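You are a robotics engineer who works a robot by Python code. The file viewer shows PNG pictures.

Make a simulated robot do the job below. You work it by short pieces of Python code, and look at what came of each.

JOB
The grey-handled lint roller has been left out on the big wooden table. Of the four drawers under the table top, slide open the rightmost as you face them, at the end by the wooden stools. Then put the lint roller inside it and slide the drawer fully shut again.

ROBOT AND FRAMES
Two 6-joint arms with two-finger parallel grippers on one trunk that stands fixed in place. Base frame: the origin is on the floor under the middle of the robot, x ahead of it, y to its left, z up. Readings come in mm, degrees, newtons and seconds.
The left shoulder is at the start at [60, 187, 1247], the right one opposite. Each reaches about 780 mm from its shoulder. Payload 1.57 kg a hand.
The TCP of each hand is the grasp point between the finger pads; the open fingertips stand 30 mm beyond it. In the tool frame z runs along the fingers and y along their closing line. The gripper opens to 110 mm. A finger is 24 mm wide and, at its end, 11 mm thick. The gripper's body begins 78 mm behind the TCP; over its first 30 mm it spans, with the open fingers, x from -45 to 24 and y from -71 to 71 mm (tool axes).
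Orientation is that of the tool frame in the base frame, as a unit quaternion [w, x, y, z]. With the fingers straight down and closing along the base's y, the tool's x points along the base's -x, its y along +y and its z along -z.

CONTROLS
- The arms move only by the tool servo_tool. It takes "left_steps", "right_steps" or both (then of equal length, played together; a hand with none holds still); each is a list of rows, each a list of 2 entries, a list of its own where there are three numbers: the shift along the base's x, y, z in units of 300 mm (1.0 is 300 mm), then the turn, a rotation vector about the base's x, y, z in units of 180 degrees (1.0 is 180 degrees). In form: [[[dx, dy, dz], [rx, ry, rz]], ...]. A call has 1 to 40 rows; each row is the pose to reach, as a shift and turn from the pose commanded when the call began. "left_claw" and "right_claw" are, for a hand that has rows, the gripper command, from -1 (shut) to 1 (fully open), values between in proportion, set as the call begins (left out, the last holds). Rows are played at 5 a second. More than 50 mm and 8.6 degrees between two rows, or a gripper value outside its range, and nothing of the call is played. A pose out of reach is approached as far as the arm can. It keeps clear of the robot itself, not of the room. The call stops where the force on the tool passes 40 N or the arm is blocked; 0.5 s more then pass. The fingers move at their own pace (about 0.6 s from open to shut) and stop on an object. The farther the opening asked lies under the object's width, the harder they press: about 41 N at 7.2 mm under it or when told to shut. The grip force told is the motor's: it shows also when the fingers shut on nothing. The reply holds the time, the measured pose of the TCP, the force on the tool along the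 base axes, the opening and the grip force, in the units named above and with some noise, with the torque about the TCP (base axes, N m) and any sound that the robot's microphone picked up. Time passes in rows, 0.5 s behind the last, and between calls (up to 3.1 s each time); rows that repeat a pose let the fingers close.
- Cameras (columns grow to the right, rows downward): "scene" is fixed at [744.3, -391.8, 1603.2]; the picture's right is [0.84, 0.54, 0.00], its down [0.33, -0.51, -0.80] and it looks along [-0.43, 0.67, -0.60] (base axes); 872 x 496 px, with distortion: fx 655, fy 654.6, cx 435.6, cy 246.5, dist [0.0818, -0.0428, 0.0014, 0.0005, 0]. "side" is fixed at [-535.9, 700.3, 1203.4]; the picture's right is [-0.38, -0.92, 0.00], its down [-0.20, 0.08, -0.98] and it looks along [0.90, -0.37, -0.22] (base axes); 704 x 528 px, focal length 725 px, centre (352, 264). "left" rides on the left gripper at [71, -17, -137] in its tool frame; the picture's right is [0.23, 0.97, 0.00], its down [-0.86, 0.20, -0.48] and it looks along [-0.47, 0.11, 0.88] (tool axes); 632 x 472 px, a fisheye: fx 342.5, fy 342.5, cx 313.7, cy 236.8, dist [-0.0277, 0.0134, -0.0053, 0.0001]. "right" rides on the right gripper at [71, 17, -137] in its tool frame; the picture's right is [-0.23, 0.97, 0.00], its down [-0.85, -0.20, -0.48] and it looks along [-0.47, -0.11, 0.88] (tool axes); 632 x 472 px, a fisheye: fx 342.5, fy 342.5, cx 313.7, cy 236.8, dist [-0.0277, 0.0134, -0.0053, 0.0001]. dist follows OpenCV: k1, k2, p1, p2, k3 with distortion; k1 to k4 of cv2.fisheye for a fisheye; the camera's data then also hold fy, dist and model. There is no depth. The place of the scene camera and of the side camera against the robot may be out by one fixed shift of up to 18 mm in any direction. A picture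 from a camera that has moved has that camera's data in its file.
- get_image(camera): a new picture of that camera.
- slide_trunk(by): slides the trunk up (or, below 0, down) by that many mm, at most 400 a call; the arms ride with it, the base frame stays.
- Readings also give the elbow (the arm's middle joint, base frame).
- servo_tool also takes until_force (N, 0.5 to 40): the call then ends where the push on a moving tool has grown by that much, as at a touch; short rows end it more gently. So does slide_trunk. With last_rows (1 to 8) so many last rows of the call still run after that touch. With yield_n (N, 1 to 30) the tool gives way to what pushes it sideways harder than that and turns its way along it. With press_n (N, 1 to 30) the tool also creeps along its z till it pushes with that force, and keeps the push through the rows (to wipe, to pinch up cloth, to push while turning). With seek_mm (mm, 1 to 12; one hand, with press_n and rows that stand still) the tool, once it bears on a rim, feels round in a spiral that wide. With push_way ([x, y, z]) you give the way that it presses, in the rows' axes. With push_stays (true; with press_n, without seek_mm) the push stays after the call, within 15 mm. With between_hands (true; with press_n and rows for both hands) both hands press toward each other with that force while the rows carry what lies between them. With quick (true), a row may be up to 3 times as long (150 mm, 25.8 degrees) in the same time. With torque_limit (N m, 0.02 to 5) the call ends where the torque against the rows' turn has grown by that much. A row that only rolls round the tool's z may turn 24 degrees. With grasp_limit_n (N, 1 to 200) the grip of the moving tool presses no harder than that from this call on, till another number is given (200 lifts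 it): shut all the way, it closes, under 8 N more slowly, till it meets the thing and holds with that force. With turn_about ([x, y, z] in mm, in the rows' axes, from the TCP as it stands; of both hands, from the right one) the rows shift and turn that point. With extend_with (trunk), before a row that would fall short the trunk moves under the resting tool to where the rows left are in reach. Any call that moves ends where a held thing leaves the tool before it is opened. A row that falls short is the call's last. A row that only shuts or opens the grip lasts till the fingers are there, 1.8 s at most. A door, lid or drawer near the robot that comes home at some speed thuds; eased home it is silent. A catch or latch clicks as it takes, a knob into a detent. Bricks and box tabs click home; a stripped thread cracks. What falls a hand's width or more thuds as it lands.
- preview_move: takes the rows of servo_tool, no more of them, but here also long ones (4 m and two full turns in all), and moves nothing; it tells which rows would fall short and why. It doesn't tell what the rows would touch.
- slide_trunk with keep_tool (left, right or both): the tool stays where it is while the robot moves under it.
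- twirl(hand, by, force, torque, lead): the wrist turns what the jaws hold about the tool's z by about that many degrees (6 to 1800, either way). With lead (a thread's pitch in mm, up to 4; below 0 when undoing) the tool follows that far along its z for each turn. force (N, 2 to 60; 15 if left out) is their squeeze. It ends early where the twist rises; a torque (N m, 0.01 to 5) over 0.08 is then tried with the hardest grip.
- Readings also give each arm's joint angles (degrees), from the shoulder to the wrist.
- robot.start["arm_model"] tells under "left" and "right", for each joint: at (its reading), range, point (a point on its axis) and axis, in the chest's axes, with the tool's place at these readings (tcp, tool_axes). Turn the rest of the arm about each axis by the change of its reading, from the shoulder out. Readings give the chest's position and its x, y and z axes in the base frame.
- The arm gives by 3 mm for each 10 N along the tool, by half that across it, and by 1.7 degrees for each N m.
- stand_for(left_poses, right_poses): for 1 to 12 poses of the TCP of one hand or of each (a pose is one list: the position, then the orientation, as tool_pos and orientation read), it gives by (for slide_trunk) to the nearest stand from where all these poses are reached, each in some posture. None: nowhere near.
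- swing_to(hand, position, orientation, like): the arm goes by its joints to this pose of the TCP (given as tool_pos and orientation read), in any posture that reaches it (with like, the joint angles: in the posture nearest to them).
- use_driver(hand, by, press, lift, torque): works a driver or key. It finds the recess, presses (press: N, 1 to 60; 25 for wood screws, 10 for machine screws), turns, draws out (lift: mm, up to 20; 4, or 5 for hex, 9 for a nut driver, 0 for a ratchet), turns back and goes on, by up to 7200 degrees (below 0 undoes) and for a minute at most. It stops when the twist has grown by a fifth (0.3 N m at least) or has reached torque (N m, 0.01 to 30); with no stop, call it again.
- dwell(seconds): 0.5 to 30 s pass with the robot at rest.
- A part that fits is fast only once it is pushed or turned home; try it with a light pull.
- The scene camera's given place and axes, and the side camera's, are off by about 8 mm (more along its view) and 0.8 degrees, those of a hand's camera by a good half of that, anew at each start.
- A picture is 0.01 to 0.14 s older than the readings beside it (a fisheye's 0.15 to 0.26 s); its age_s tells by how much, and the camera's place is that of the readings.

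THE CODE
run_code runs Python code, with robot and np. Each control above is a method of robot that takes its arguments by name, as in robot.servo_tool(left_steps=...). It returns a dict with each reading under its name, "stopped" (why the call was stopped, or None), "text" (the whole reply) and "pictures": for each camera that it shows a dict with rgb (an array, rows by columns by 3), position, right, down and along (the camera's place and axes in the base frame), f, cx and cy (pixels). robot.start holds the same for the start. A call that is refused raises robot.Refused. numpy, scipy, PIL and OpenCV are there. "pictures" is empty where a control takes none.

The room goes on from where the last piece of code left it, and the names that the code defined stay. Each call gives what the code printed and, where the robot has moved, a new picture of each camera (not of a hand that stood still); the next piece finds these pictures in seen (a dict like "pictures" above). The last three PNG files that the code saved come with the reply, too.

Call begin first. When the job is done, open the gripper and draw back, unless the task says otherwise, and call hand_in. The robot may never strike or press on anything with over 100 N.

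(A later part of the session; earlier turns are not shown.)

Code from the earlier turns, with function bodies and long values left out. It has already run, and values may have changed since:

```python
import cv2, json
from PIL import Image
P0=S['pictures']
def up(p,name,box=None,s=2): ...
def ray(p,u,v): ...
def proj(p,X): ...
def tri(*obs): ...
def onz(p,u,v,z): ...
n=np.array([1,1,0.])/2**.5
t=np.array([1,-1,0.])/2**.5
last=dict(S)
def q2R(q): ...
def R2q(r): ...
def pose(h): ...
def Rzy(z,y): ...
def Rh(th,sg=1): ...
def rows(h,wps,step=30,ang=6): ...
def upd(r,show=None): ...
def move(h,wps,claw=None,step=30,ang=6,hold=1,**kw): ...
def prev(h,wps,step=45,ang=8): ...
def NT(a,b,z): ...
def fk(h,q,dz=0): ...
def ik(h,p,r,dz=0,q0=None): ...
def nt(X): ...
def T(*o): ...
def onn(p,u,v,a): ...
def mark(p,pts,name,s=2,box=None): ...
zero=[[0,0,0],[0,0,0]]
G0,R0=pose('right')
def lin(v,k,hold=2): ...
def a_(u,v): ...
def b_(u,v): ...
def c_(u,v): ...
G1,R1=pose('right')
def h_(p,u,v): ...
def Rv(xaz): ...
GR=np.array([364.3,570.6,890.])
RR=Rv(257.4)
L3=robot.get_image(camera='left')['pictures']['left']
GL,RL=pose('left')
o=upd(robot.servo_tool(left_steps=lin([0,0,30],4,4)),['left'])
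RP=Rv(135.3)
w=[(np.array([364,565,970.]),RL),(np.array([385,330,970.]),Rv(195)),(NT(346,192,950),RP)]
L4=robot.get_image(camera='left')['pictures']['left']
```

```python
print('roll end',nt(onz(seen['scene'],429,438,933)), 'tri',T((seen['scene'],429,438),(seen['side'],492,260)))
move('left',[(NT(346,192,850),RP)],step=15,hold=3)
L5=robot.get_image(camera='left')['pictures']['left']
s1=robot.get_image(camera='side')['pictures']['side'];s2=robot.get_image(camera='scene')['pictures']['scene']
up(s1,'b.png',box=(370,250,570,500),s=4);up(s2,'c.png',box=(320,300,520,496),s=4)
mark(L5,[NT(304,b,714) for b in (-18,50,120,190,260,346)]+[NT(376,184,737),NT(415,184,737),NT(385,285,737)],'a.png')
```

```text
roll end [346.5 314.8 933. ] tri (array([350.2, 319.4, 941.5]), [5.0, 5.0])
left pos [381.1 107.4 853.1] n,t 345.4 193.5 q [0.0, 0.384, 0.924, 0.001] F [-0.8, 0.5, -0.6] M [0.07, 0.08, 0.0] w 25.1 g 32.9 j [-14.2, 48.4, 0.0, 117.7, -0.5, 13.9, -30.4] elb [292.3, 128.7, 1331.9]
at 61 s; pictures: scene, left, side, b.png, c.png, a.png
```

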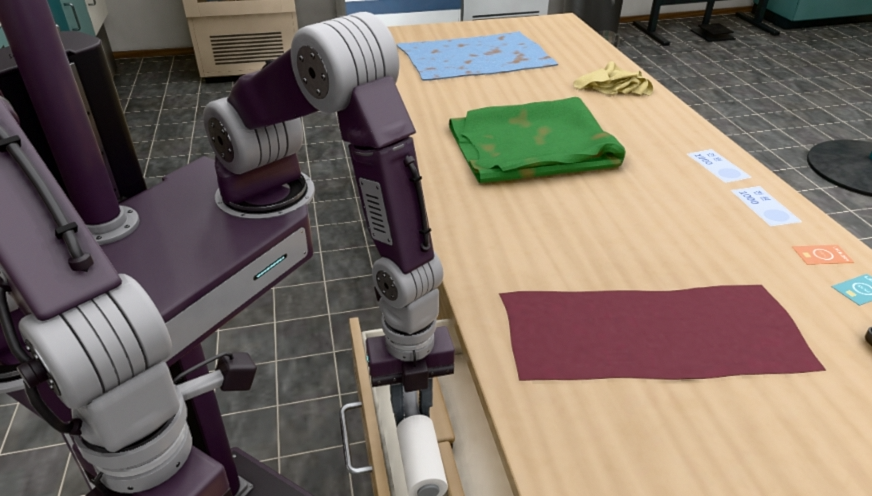

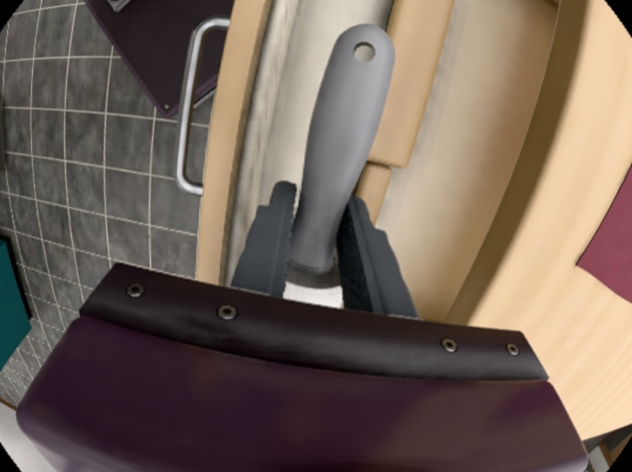

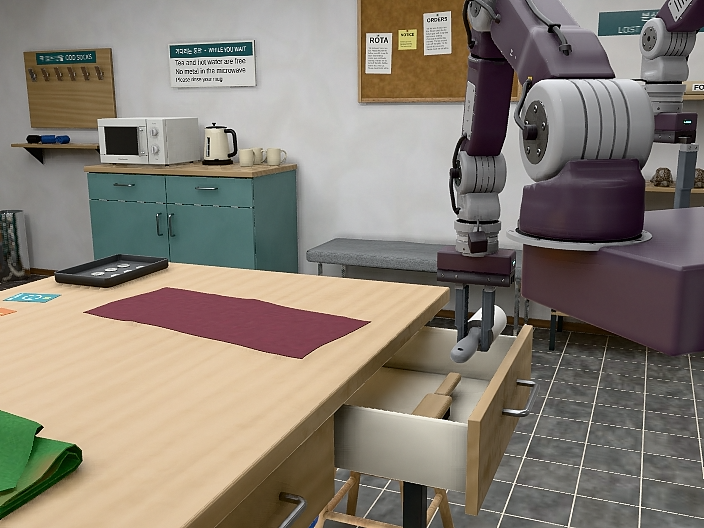

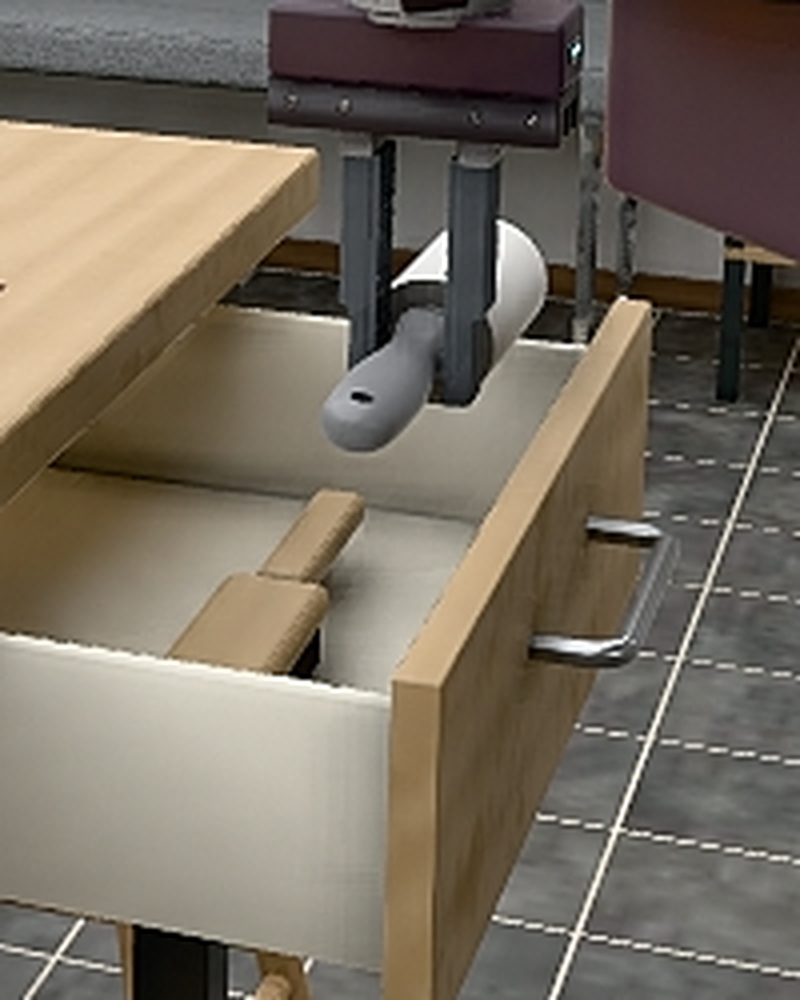

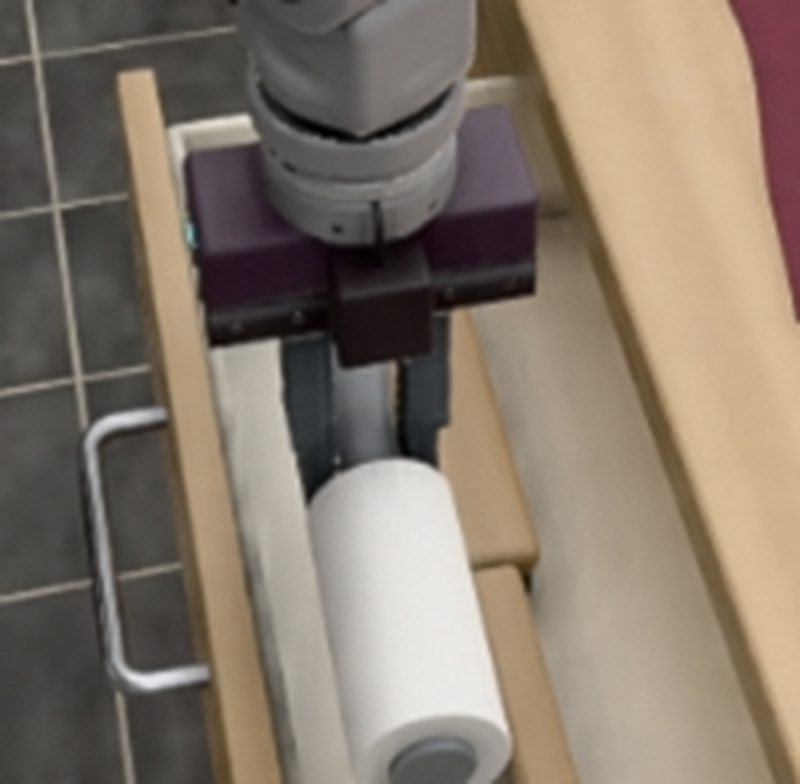

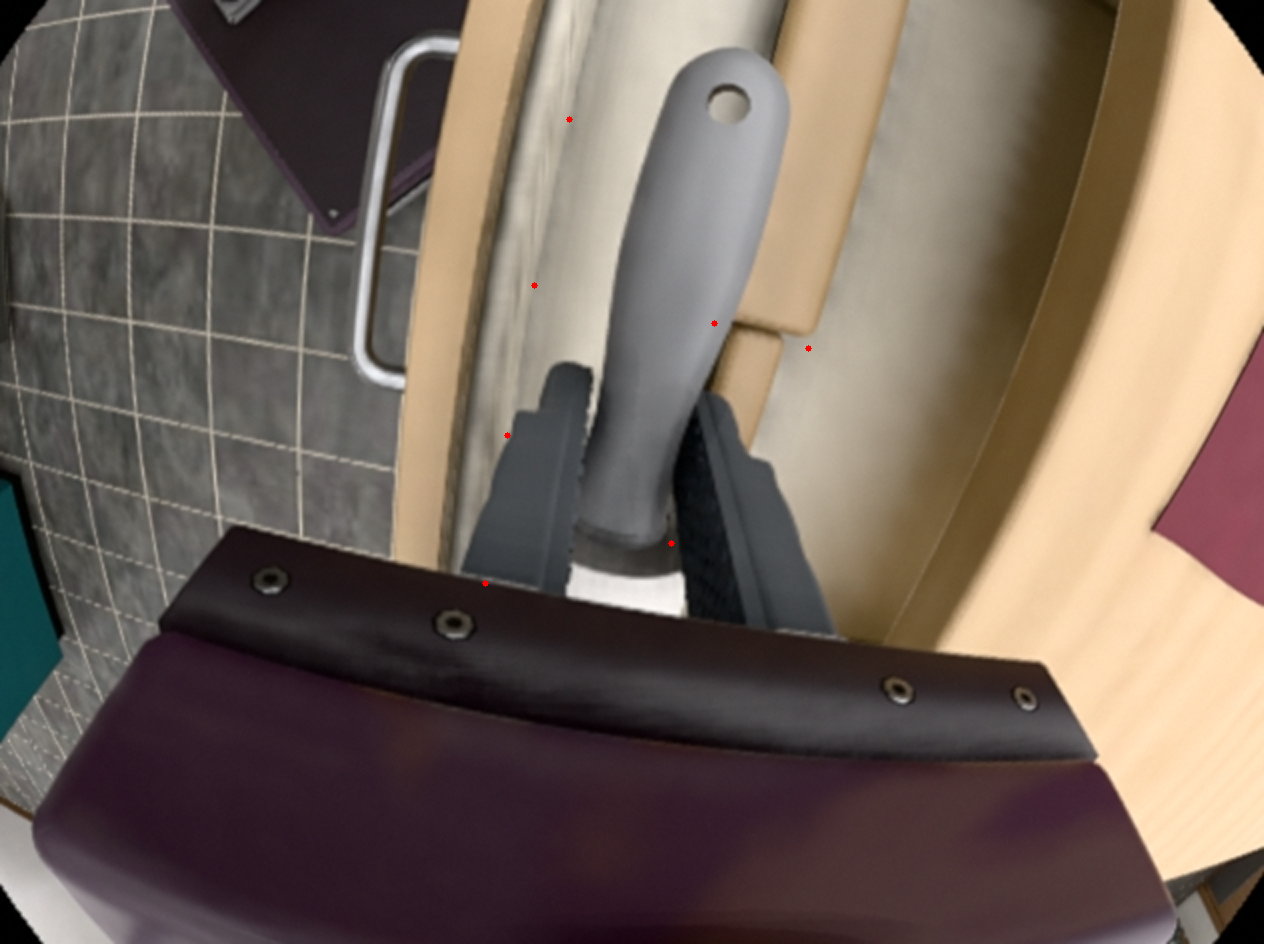

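```python
for dz in (-80,-130): print(ik('left',NT(346,193,756),RP,dz,last['left_joint angles']))
upd(robot.slide_trunk(by=-50,keep_tool='left'),['left'])
move('left',[(NT(346,193,785),RP)],step=8,hold=3,until_force=3)
L6=robot.get_image(camera='left')['pictures']['left']
s1=robot.get_image(camera='side')['pictures']['side']
up(s1,'b.png',box=(370,250,570,500),s=4)
```

```text
(array([-14.1,  67.3,   0. , 107.7,   0. ,   4.9, -30.6]), np.float64(4.719492570665431e-13))
(array([-14.1,  57.6,   0. , 113.4,   0. ,   9. , -30.6]), np.float64(2.5864261690284434e-13))
left pos [381.3 107.6 852.9] n,t 345.7 193.5 q [0.0, 0.384, 0.924, 0.001] F [0.3, -0.3, -1.5] M [0.05, 0.07, 0.0] w 25.1 g 32.2 j [-14.2, 39.4, 0.0, 119.5, -0.3, 21.1, -30.6] elb [260.3, 137.9, 1318.4]
left pos [380.3 108.6 784.3] n,t 345.7 192.1 q [0.001, 0.379, 0.925, -0.001] F [-0.9, 0.1, -1.2] M [0.05, 0.05, -0.02] w 25.1 g 32.3 j [-13.8, 52.1, 0.0, 116.7, 0.7, 11.0, -31.5] elb [299.1, 130.2, 1268.3]
at 66 s; pictures: scene, right, left, side, b.png
```

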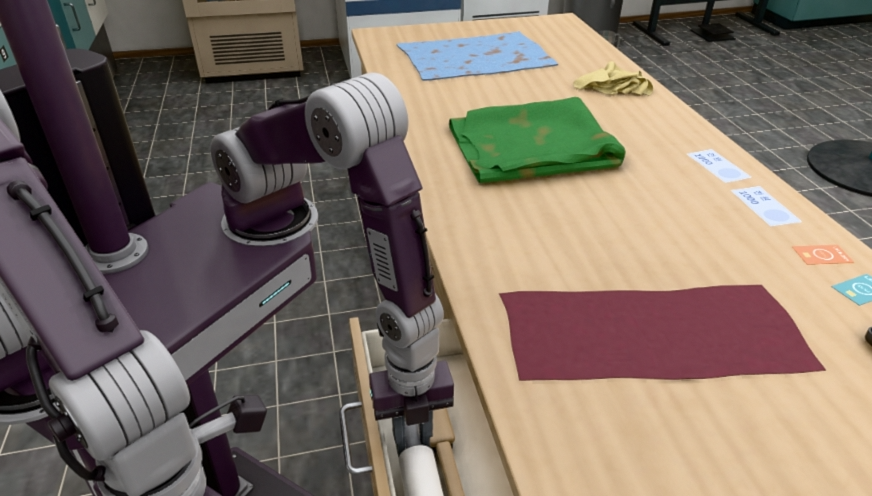

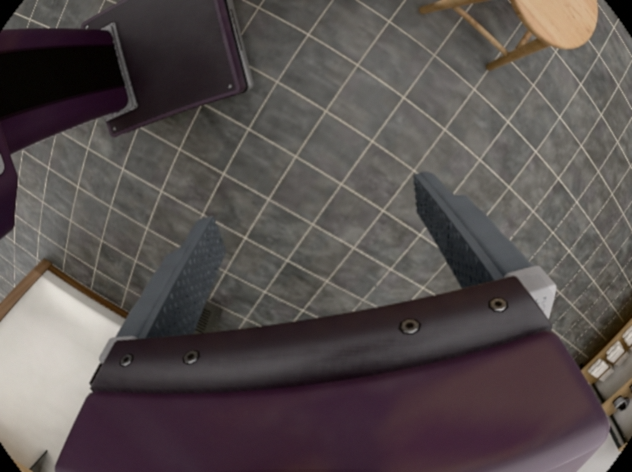

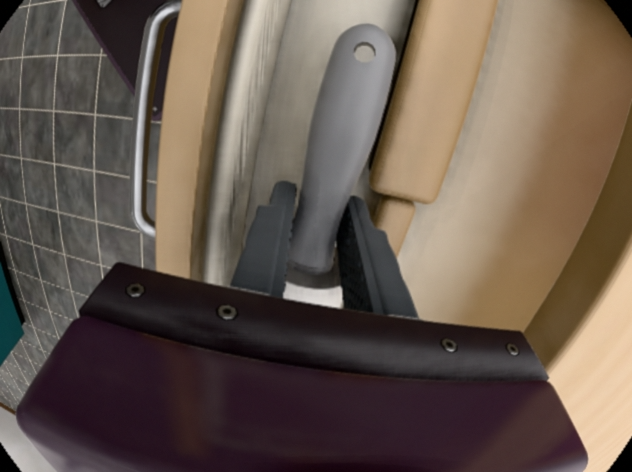

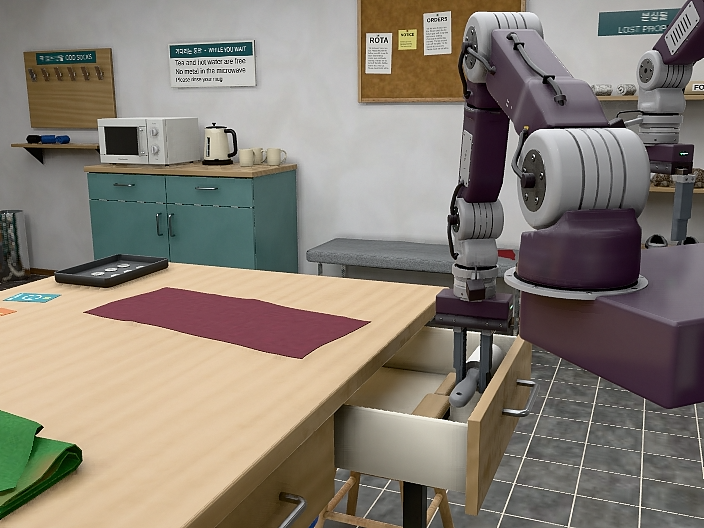

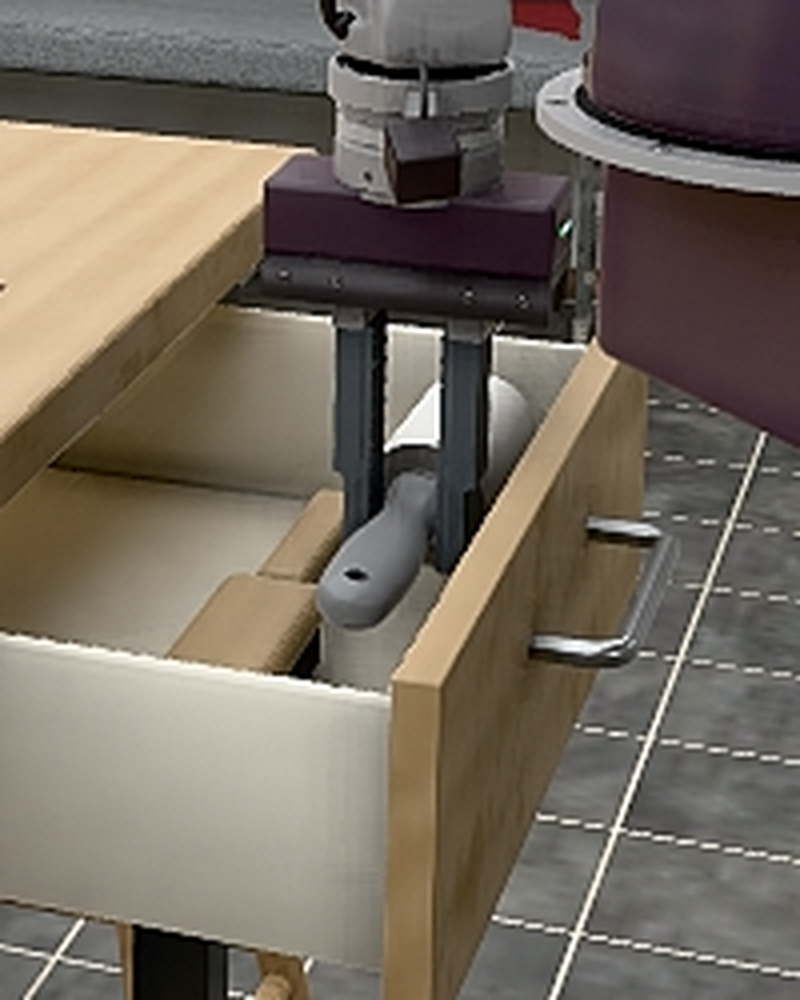

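```python
o=upd(robot.servo_tool(left_steps=lin([0,0,-40],20,1),until_force=2.5),['left'])
o=upd(robot.dwell(seconds=0.6),['left']);print(o.get('left_mean force'))
s1=robot.get_image(camera='side')['pictures']['side']
up(s1,'b.png',box=(370,250,570,500),s=4)
```

```text
STOPPED: stopped in row 18 (left hand): the force on the tool changed by as much as was asked; the commanded pose now lies on the row's line, as far along as the tool got
left pos [379.  107.6 752.5] n,t 344.1 191.9 q [0.002, 0.379, 0.925, -0.001] F [0.4, -0.6, -1.5] M [0.01, 0.04, 0.01] w 25.1 g 32.5 j [-13.8, 58.2, 0.0, 114.1, 1.5, 7.5, -32.2] elb [315.2, 126.0, 1241.2]
left pos [378.7 107.6 752.6] n,t 343.9 191.7 q [0.002, 0.379, 0.925, -0.001] F [-0.3, -0.8, -0.6] M [-0.02, -0.02, 0.0] w 25.1 g 32.6 j [-13.8, 58.2, 0.0, 114.1, 1.3, 7.5, -32.1] elb [315.2, 126.0, 1241.2]
[0.31, -0.38, -0.54]
at 70 s; pictures: scene, left, side, b.png
```

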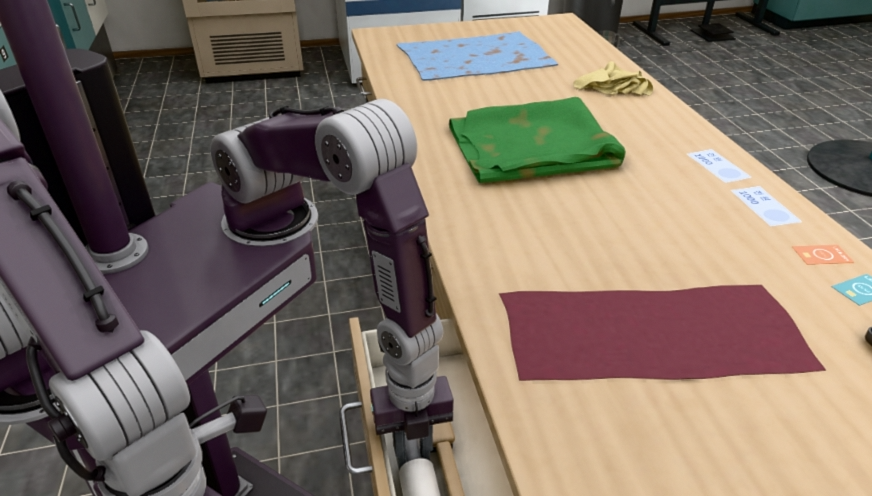

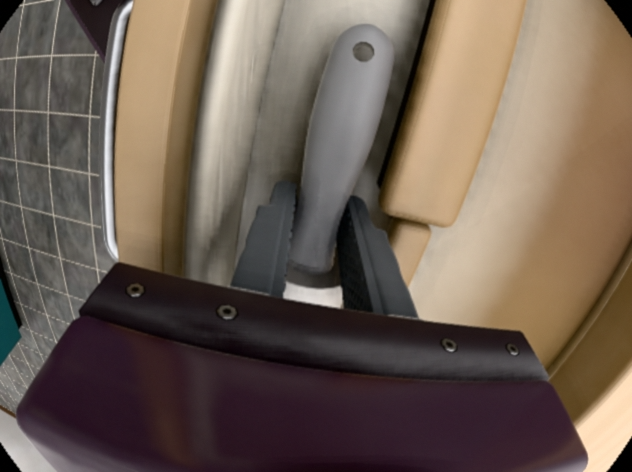

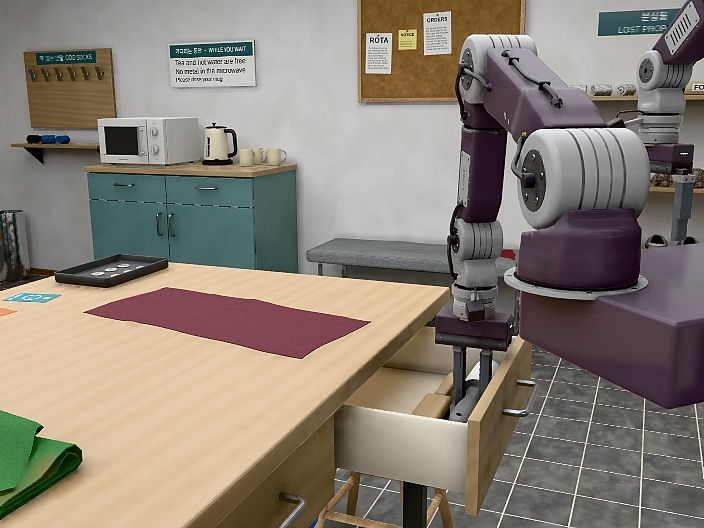

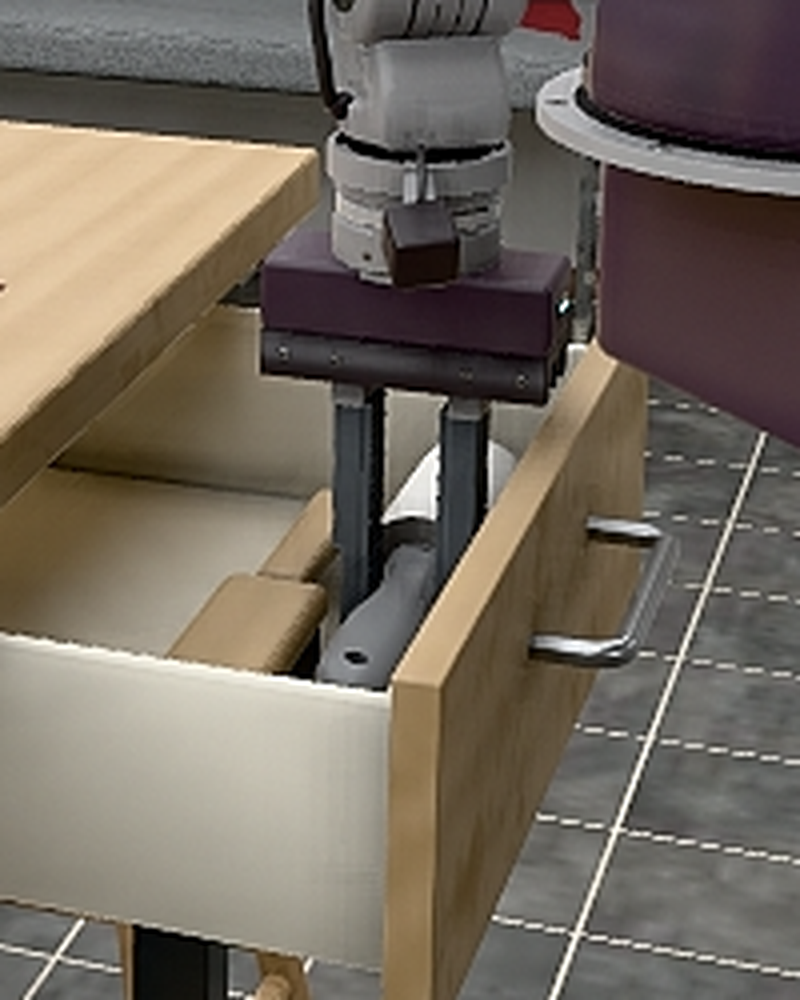

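```python
o=upd(robot.servo_tool(left_steps=[zero]*5,left_claw=37/55-1),['left']);print(o.get('left_mean force'))
o=upd(robot.servo_tool(left_steps=lin([0,0,50],8,0),until_force=4),['left'])
if not o['stopped']:
    move('left',[(NT(346,215,900),RP)],step=20,hold=3,claw=None)
    upd(robot.servo_tool(left_steps=[zero]*5,left_claw=1),['left'])
L7=robot.get_image(camera='left')['pictures']['left'];up(L7,'a.png')
```

```text
left pos [379.8 108.6 751.8] n,t 345.4 191.8 q [0.001, 0.379, 0.925, -0.001] F [-0.1, -0.7, 0.2] M [-0.01, 0.01, 0.03] w 36.8 g 0.0 j [-13.8, 58.3, 0.0, 113.9, 1.2, 7.6, -32.1] elb [312.9, 124.0, 1242.9]
[-0.19, -0.07, 0.26]
left pos [379.7 109.  802.5] n,t 345.6 191.4 q [0.001, 0.379, 0.925, -0.001] F [-0.2, 0.0, -1.0] M [0.01, -0.01, 0.02] w 36.8 g 0.0 j [-13.9, 48.6, 0.0, 117.8, 0.7, 13.4, -31.4] elb [290.6, 132.4, 1281.1]
left pos [398.5  90.3 898.9] n,t 345.6 217.9 q [0.001, 0.379, 0.925, -0.001] F [-0.1, 0.5, -0.2] M [0.0, -0.01, -0.01] w 36.8 g 0.1 j [-15.9, 33.9, 0.0, 113.4, 0.3, 32.6, -28.9] elb [241.3, 134.5, 1335.6]
left pos [398.   90.5 898.9] n,t 345.4 217.4 q [0.0, 0.379, 0.925, 0.0] F [-0.1, 0.0, 1.0] M [-0.01, -0.02, -0.02] w 110.1 g 0.1 j [-15.9, 33.9, 0.0, 113.4, 0.3, 32.7, -28.9] elb [241.3, 134.5, 1335.6]
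at 78 s; pictures: scene, left, side, a.png
```

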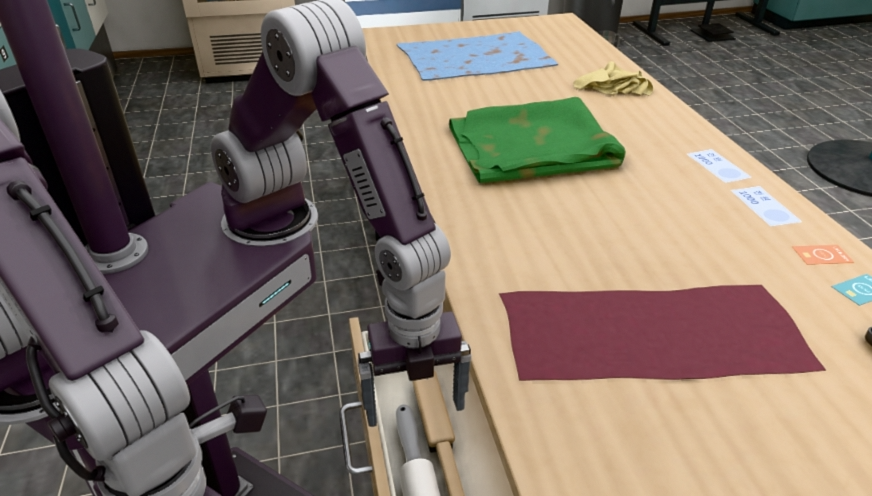

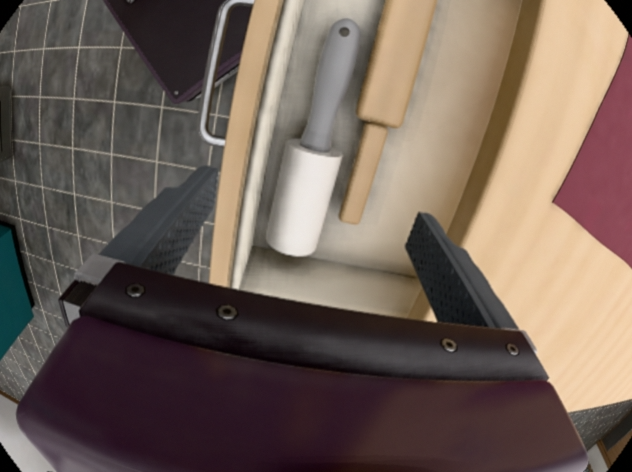

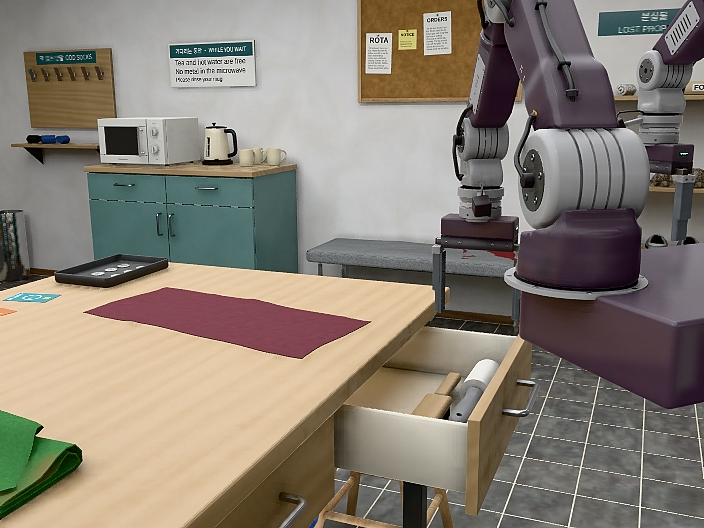

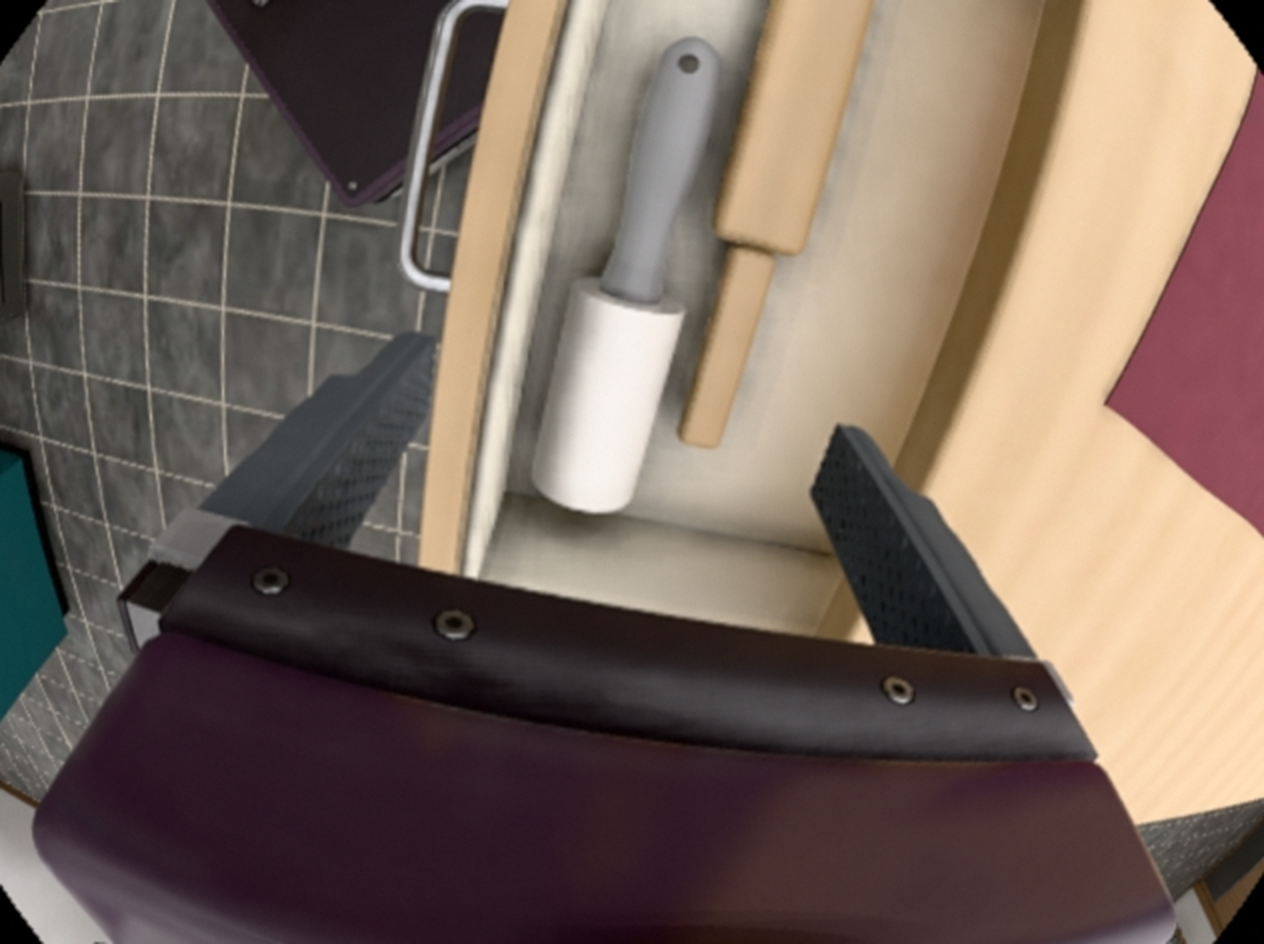

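```python
w=[(NT(346,200,1000),RP),(np.array([340,280,1030.]),Rv(160)),(np.array([275,420,1030.]),Rv(180))]
print(prev('left',w));move('left',w,step=35)
upd(robot.slide_trunk(by=50),['left','right'])
zt=R1.as_matrix()[:,2]
w=[(NT(280,330,1000),Rh(0)),(NT(290,164,910),Rh(0)),(NT(240,164,865),Rh(15))]
print(prev('right',w+[(G1-26*zt,R1),(G1,R1)]))
move('right',w,step=30,claw=26/55-1,hold=3)
```

```text
every row is in reach
left pos [ 275.6  420.9 1029.7] n,t 492.5 -102.7 q [0.0, -0.001, 1.0, -0.001] F [-0.1, 0.4, -0.3] M [0.02, 0.0, 0.02] w 110.1 g 0.0 j [47.6, 12.1, 0.0, 113.0, 0.2, 55.1, -47.6] elb [122.7, 257.4, 1392.6]
left pos [ 275.7  421.  1080.6] n,t 492.6 -102.7 q [0.0, -0.001, 1.0, -0.001] F [-0.5, 0.5, -0.1] M [0.0, -0.01, 0.0] w 110.1 g 0.1 j [47.4, 12.0, 0.0, 113.0, 0.1, 55.1, -47.4] elb [120.7, 252.4, 1444.5]
right pos [ 397.4 -251.9 1051.1] n,t 102.9 459.1 q [0.0, 0.706, 0.708, 0.0] F [-0.1, 0.2, 0.6] M [0.0, 0.05, 0.01] w 109.9 g 0.1 j [11.1, 19.2, 0.0, 109.7, 0.1, 51.1, 78.7] elb [184.4, -211.2, 1427.6]
every row is in reach
right pos [283.9  53.8 866.3] n,t 238.8 162.7 q [0.049, 0.379, 0.916, 0.12] F [-0.8, 0.0, -0.2] M [0.04, 0.03, -0.01] w 26.3 g 0.0 j [-47.2, 43.9, 0.0, 133.8, 1.9, -12.7, 90.4] elb [211.9, -25.0, 1353.0]
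at 87 s; pictures: scene, right, left, side
```

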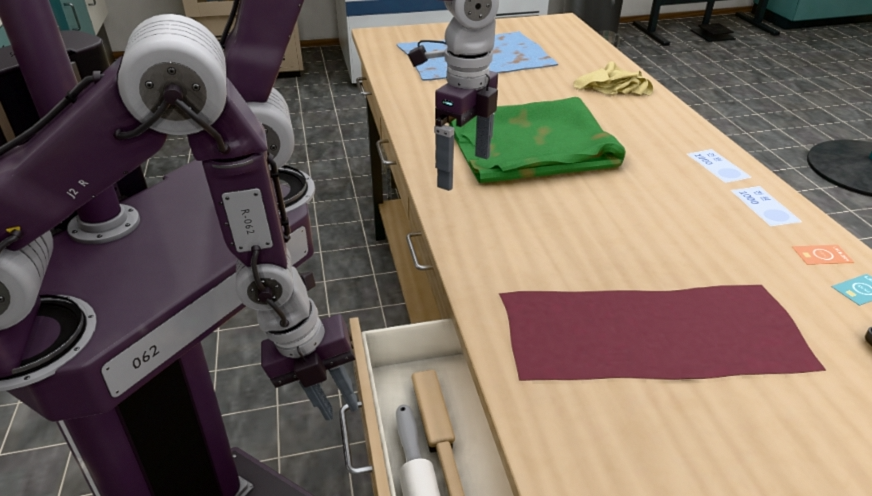

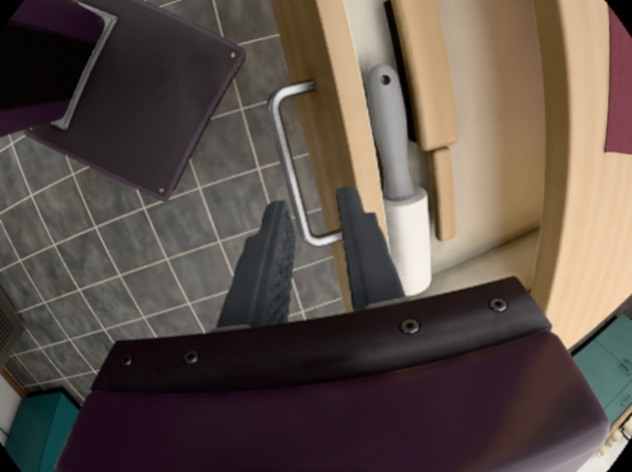

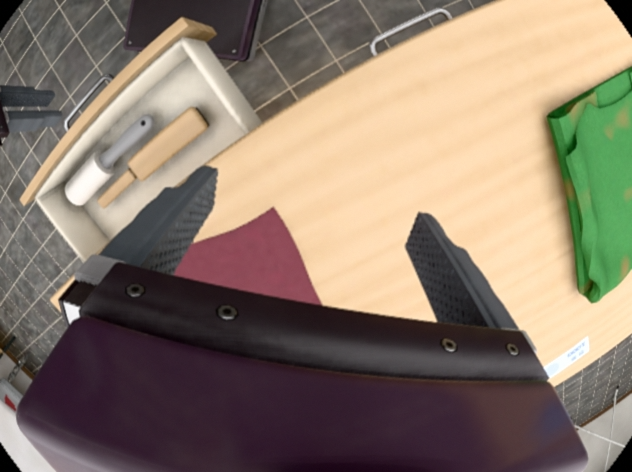

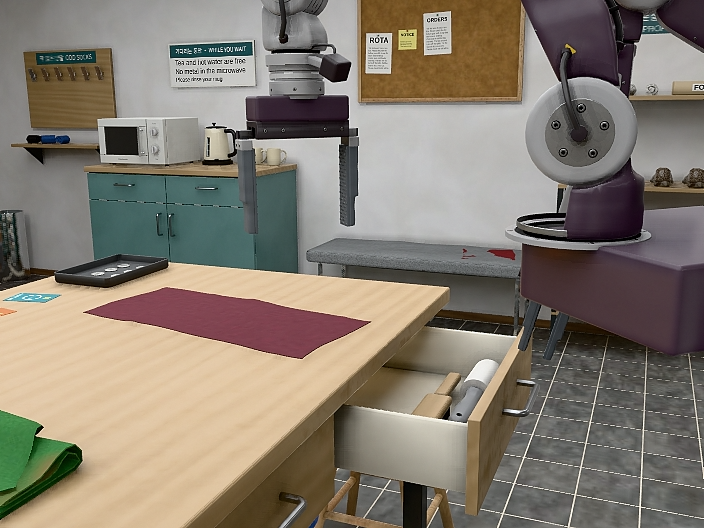

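```python
move('right',[(G1-26*zt,R1)],step=12,ang=3,hold=3)
move('right',[(G1,R1)],step=6,hold=3,until_force=5)
```

```text
right pos [281.3  46.6 801.5] n,t 231.9 166.0 q [0.089, 0.37, 0.899, 0.218] F [-0.5, -0.5, -0.5] M [-0.04, 0.02, -0.03] w 26.3 g 0.1 j [-47.2, 64.0, 0.0, 137.6, 1.0, -48.9, 91.1] elb [245.2, 13.6, 1262.2]
right pos [288.3  56.2 776.8] n,t 243.6 164.1 q [0.089, 0.37, 0.899, 0.217] F [-0.2, 0.6, 0.2] M [0.02, -0.01, 0.01] w 26.3 g 0.1 j [-47.4, 68.7, 0.0, 132.1, 1.1, -48.0, 91.2] elb [249.4, 17.2, 1241.7]
at 91 s; pictures: scene, right, side
```

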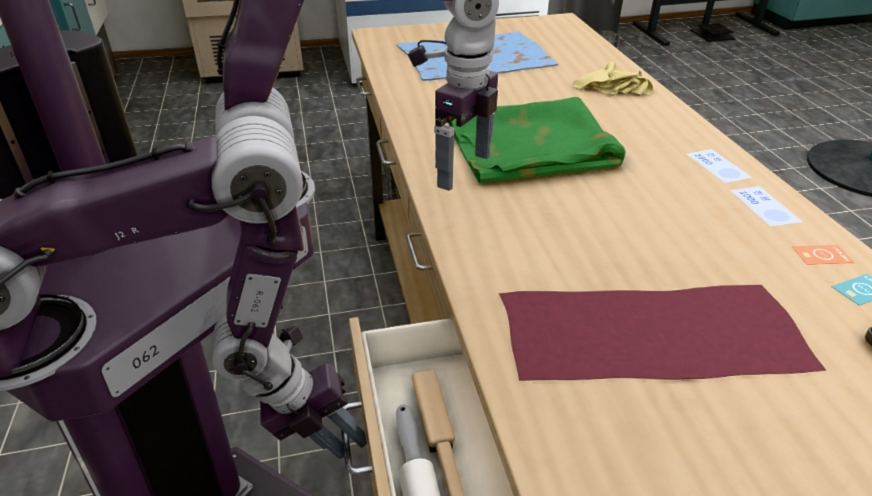

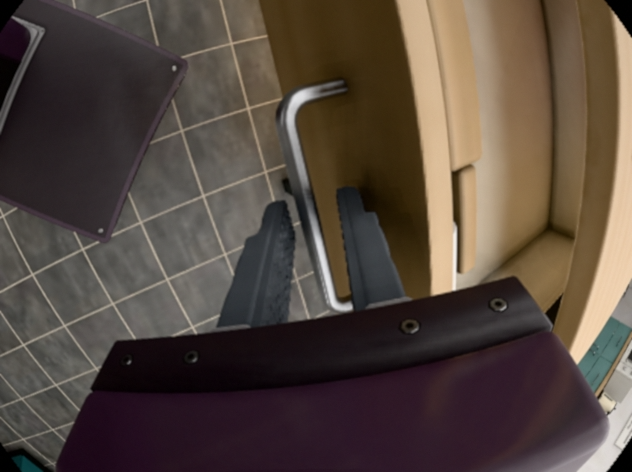

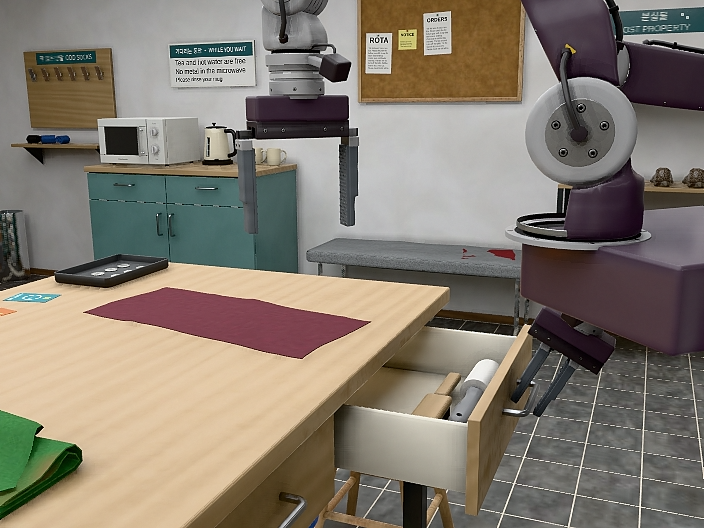

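```python
upd(robot.servo_tool(right_steps=[zero]*6,right_claw=-1,grasp_limit_n=35),['right'])
dn=(G0-G1);dn[2]=0;dn/=np.linalg.norm(dn)
o=upd(robot.servo_tool(right_steps=lin(172*dn,35,3),until_force=15),['right'])
print(nt(o.get('right_mean force',o['right_wrist_force'])))
```

```text
right pos [287.5  55.1 778.5] n,t 242.3 164.3 q [0.089, 0.368, 0.9, 0.215] F [-1.4, -2.4, 0.1] M [-0.16, -0.12, -0.03] w 9.7 g 32.7 j [-47.6, 68.5, 0.0, 132.0, 1.3, -47.4, 90.9] elb [245.6, 17.7, 1241.9]
right pos [408.2 176.5 778. ] n,t 413.4 163.8 q [0.089, 0.368, 0.901, 0.214] F [2.9, -10.4, 0.9] M [-0.25, -0.15, -0.01] w 9.7 g 32.9 j [-46.7, 72.3, 0.0, 89.4, 5.3, -8.5, 85.7] elb [254.0, 18.4, 1224.1]
[-4.9  7.9  0.6]
at 101 s; pictures: scene, right, side
```

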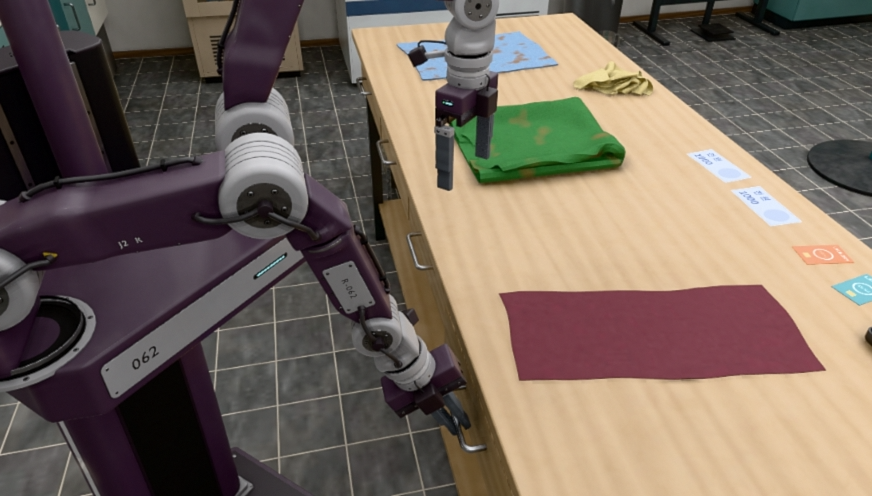

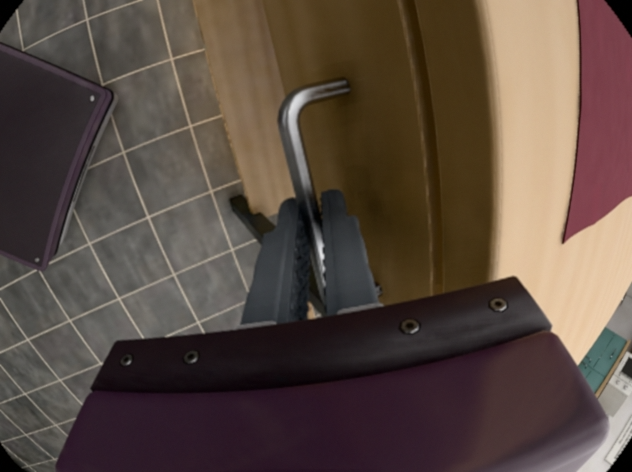

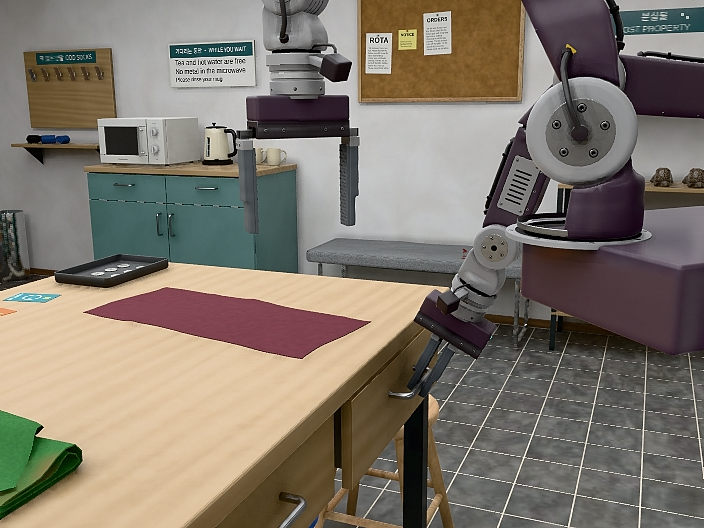

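```python
o=upd(robot.servo_tool(right_steps=lin(1.2*t,2,3)),['right']);print(nt(o.get('right_mean force',o['right_wrist_force'])))
o=upd(robot.servo_tool(right_steps=lin(24*n,16,2),until_force=9),['right'])
o=upd(robot.dwell(seconds=0.6),['right']);print(nt(o.get('right_mean force',o['right_wrist_force'])))
```

```text
right pos [408.4 176.8 777.9] n,t 413.8 163.8 q [0.089, 0.368, 0.901, 0.214] F [1.1, -7.4, 0.4] M [-0.24, -0.17, 0.04] w 9.7 g 33.2 j [-46.6, 72.3, 0.0, 89.3, 4.5, -8.4, 86.5] elb [254.6, 16.2, 1223.4]
[-4.7  5.   0.1]
STOPPED: stopped in row 15 (right hand): the force on the tool changed by as much as was asked; the commanded pose now lies on the row's line, as far along as the tool got
right pos [418.9 187.9 777.9] n,t 429.1 163.3 q [0.088, 0.368, 0.9, 0.214] F [-0.9, -2.8, 1.1] M [-0.03, 0.05, 0.05] w 9.7 g 32.1 j [-46.4, 73.9, 0.0, 84.0, 5.5, -4.9, 85.3] elb [253.7, 17.3, 1215.3]
heard: click
right pos [418.9 187.9 777.8] n,t 429.1 163.3 q [0.088, 0.368, 0.9, 0.214] F [-3.1, -3.8, 2.5] M [0.0, 0.06, 0.03] w 9.7 g 32.8 j [-46.4, 74.0, 0.0, 83.9, 5.4, -4.8, 85.4] elb [253.7, 17.3, 1215.3]
[-4.1  0.3  2. ]
at 106 s; pictures: scene, right, side
```

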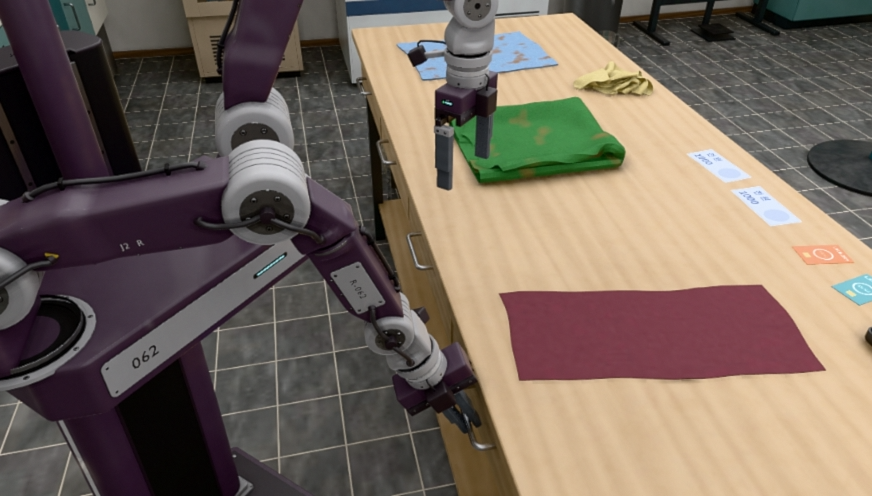

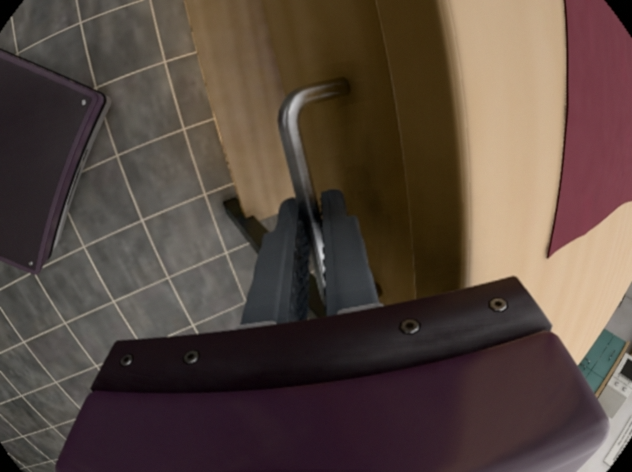

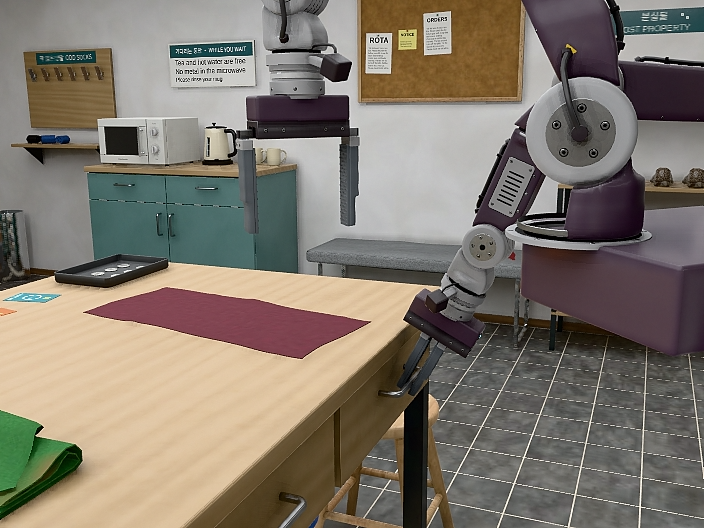

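```python
upd(robot.servo_tool(right_steps=[zero]*5,right_claw=26/55-1),['right'])
p,rc=pose('right');zt=rc.as_matrix()[:,2]
o=move('right',[(p-50*zt,rc)],step=8,hold=1,until_force=4)
if not o['stopped']:
    w=[(NT(340,165,900),Rh(14)),(NT(290,300,1020),Rh(0)),(np.array([380,-150,1080.]),Rh(0))]
    print(prev('right',w));move('right',w,step=30,hold=2)
    upd(robot.servo_tool(right_steps=[zero]*5,right_claw=1),['right'])
E={k:robot.get_image(camera=k)['pictures'][k] for k in('scene','side')}
def pair(k,box,s,name):
    ims=[Image.fromarray(np.asarray(x[k]['rgb']).astype(np.uint8)).crop(box) for x in(P0,E)]
    W,Hh=ims[0].size;c=Image.new('RGB',(2*W,Hh));c.paste(ims[0],(0,0));c.paste(ims[1],(W,0));c.resize((2*W*s,Hh*s),Image.LANCZOS).save(name)
pair('side',(270,280,460,528),4,'a.png');pair('scene',(400,300,540,496),5,'b.png')
d=np.abs(cv2.GaussianBlur(np.asarray(P0['scene']['rgb']).astype(np.float32),(5,5),0)-cv2.GaussianBlur(np.asarray(E['scene']['rgb']).astype(np.float32),(5,5),0))
Image.fromarray(np.clip(d*4,0,255).astype(np.uint8)).save('c.png')
```

```text
right pos [419.2 187.4 778. ] n,t 428.9 163.9 q [0.088, 0.368, 0.9, 0.214] F [-0.6, 0.4, 0.1] M [0.0, -0.01, -0.02] w 25.7 g 0.0 j [-46.3, 73.8, 0.0, 84.3, 4.6, -5.1, 86.1] elb [255.7, 18.5, 1215.3]
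right pos [404.1 173.4 821.6] n,t 408.4 163.1 q [0.089, 0.367, 0.901, 0.214] F [-0.5, -0.4, -0.5] M [-0.01, 0.05, 0.05] w 25.7 g 0.1 j [-46.5, 63.8, 0.0, 96.6, 4.0, -7.4, 86.9] elb [246.6, 7.2, 1264.3]
right hand would fall short: row 2, 3, 4 (row 2: the arm can't take that pose from this posture; short by 27.0 mm and 3.0 degrees; another posture of the arm reaches the last pose; with extend_with the robot looks for a place from which the rows are in reach)
right pos [384.  152.7 853.9] n,t 379.5 163.6 q [0.071, 0.375, 0.907, 0.178] F [-0.5, 0.5, 0.7] M [0.0, -0.02, 0.0] w 25.7 g 0.2 j [-46.4, 55.4, 0.0, 103.4, 10.1, -1.0, 81.2] elb [236.5, -4.3, 1303.4]
right hand out of reach, approached as far as the arm can: row 2 (row 2: the arm can't take that pose from this posture; short by 7.0 mm and 1.0 degrees)
right pos [384.5 152.9 853.7] n,t 380.0 163.8 q [0.071, 0.374, 0.908, 0.177] F [0.2, -0.5, 1.1] M [-0.02, 0.01, -0.05] w 109.8 g 0.0 j [-46.3, 55.5, 0.0, 103.0, 10.8, -0.6, 80.4] elb [233.7, -1.1, 1302.2]
at 113 s; pictures: scene, right, side, a.png, b.png, c.png
```

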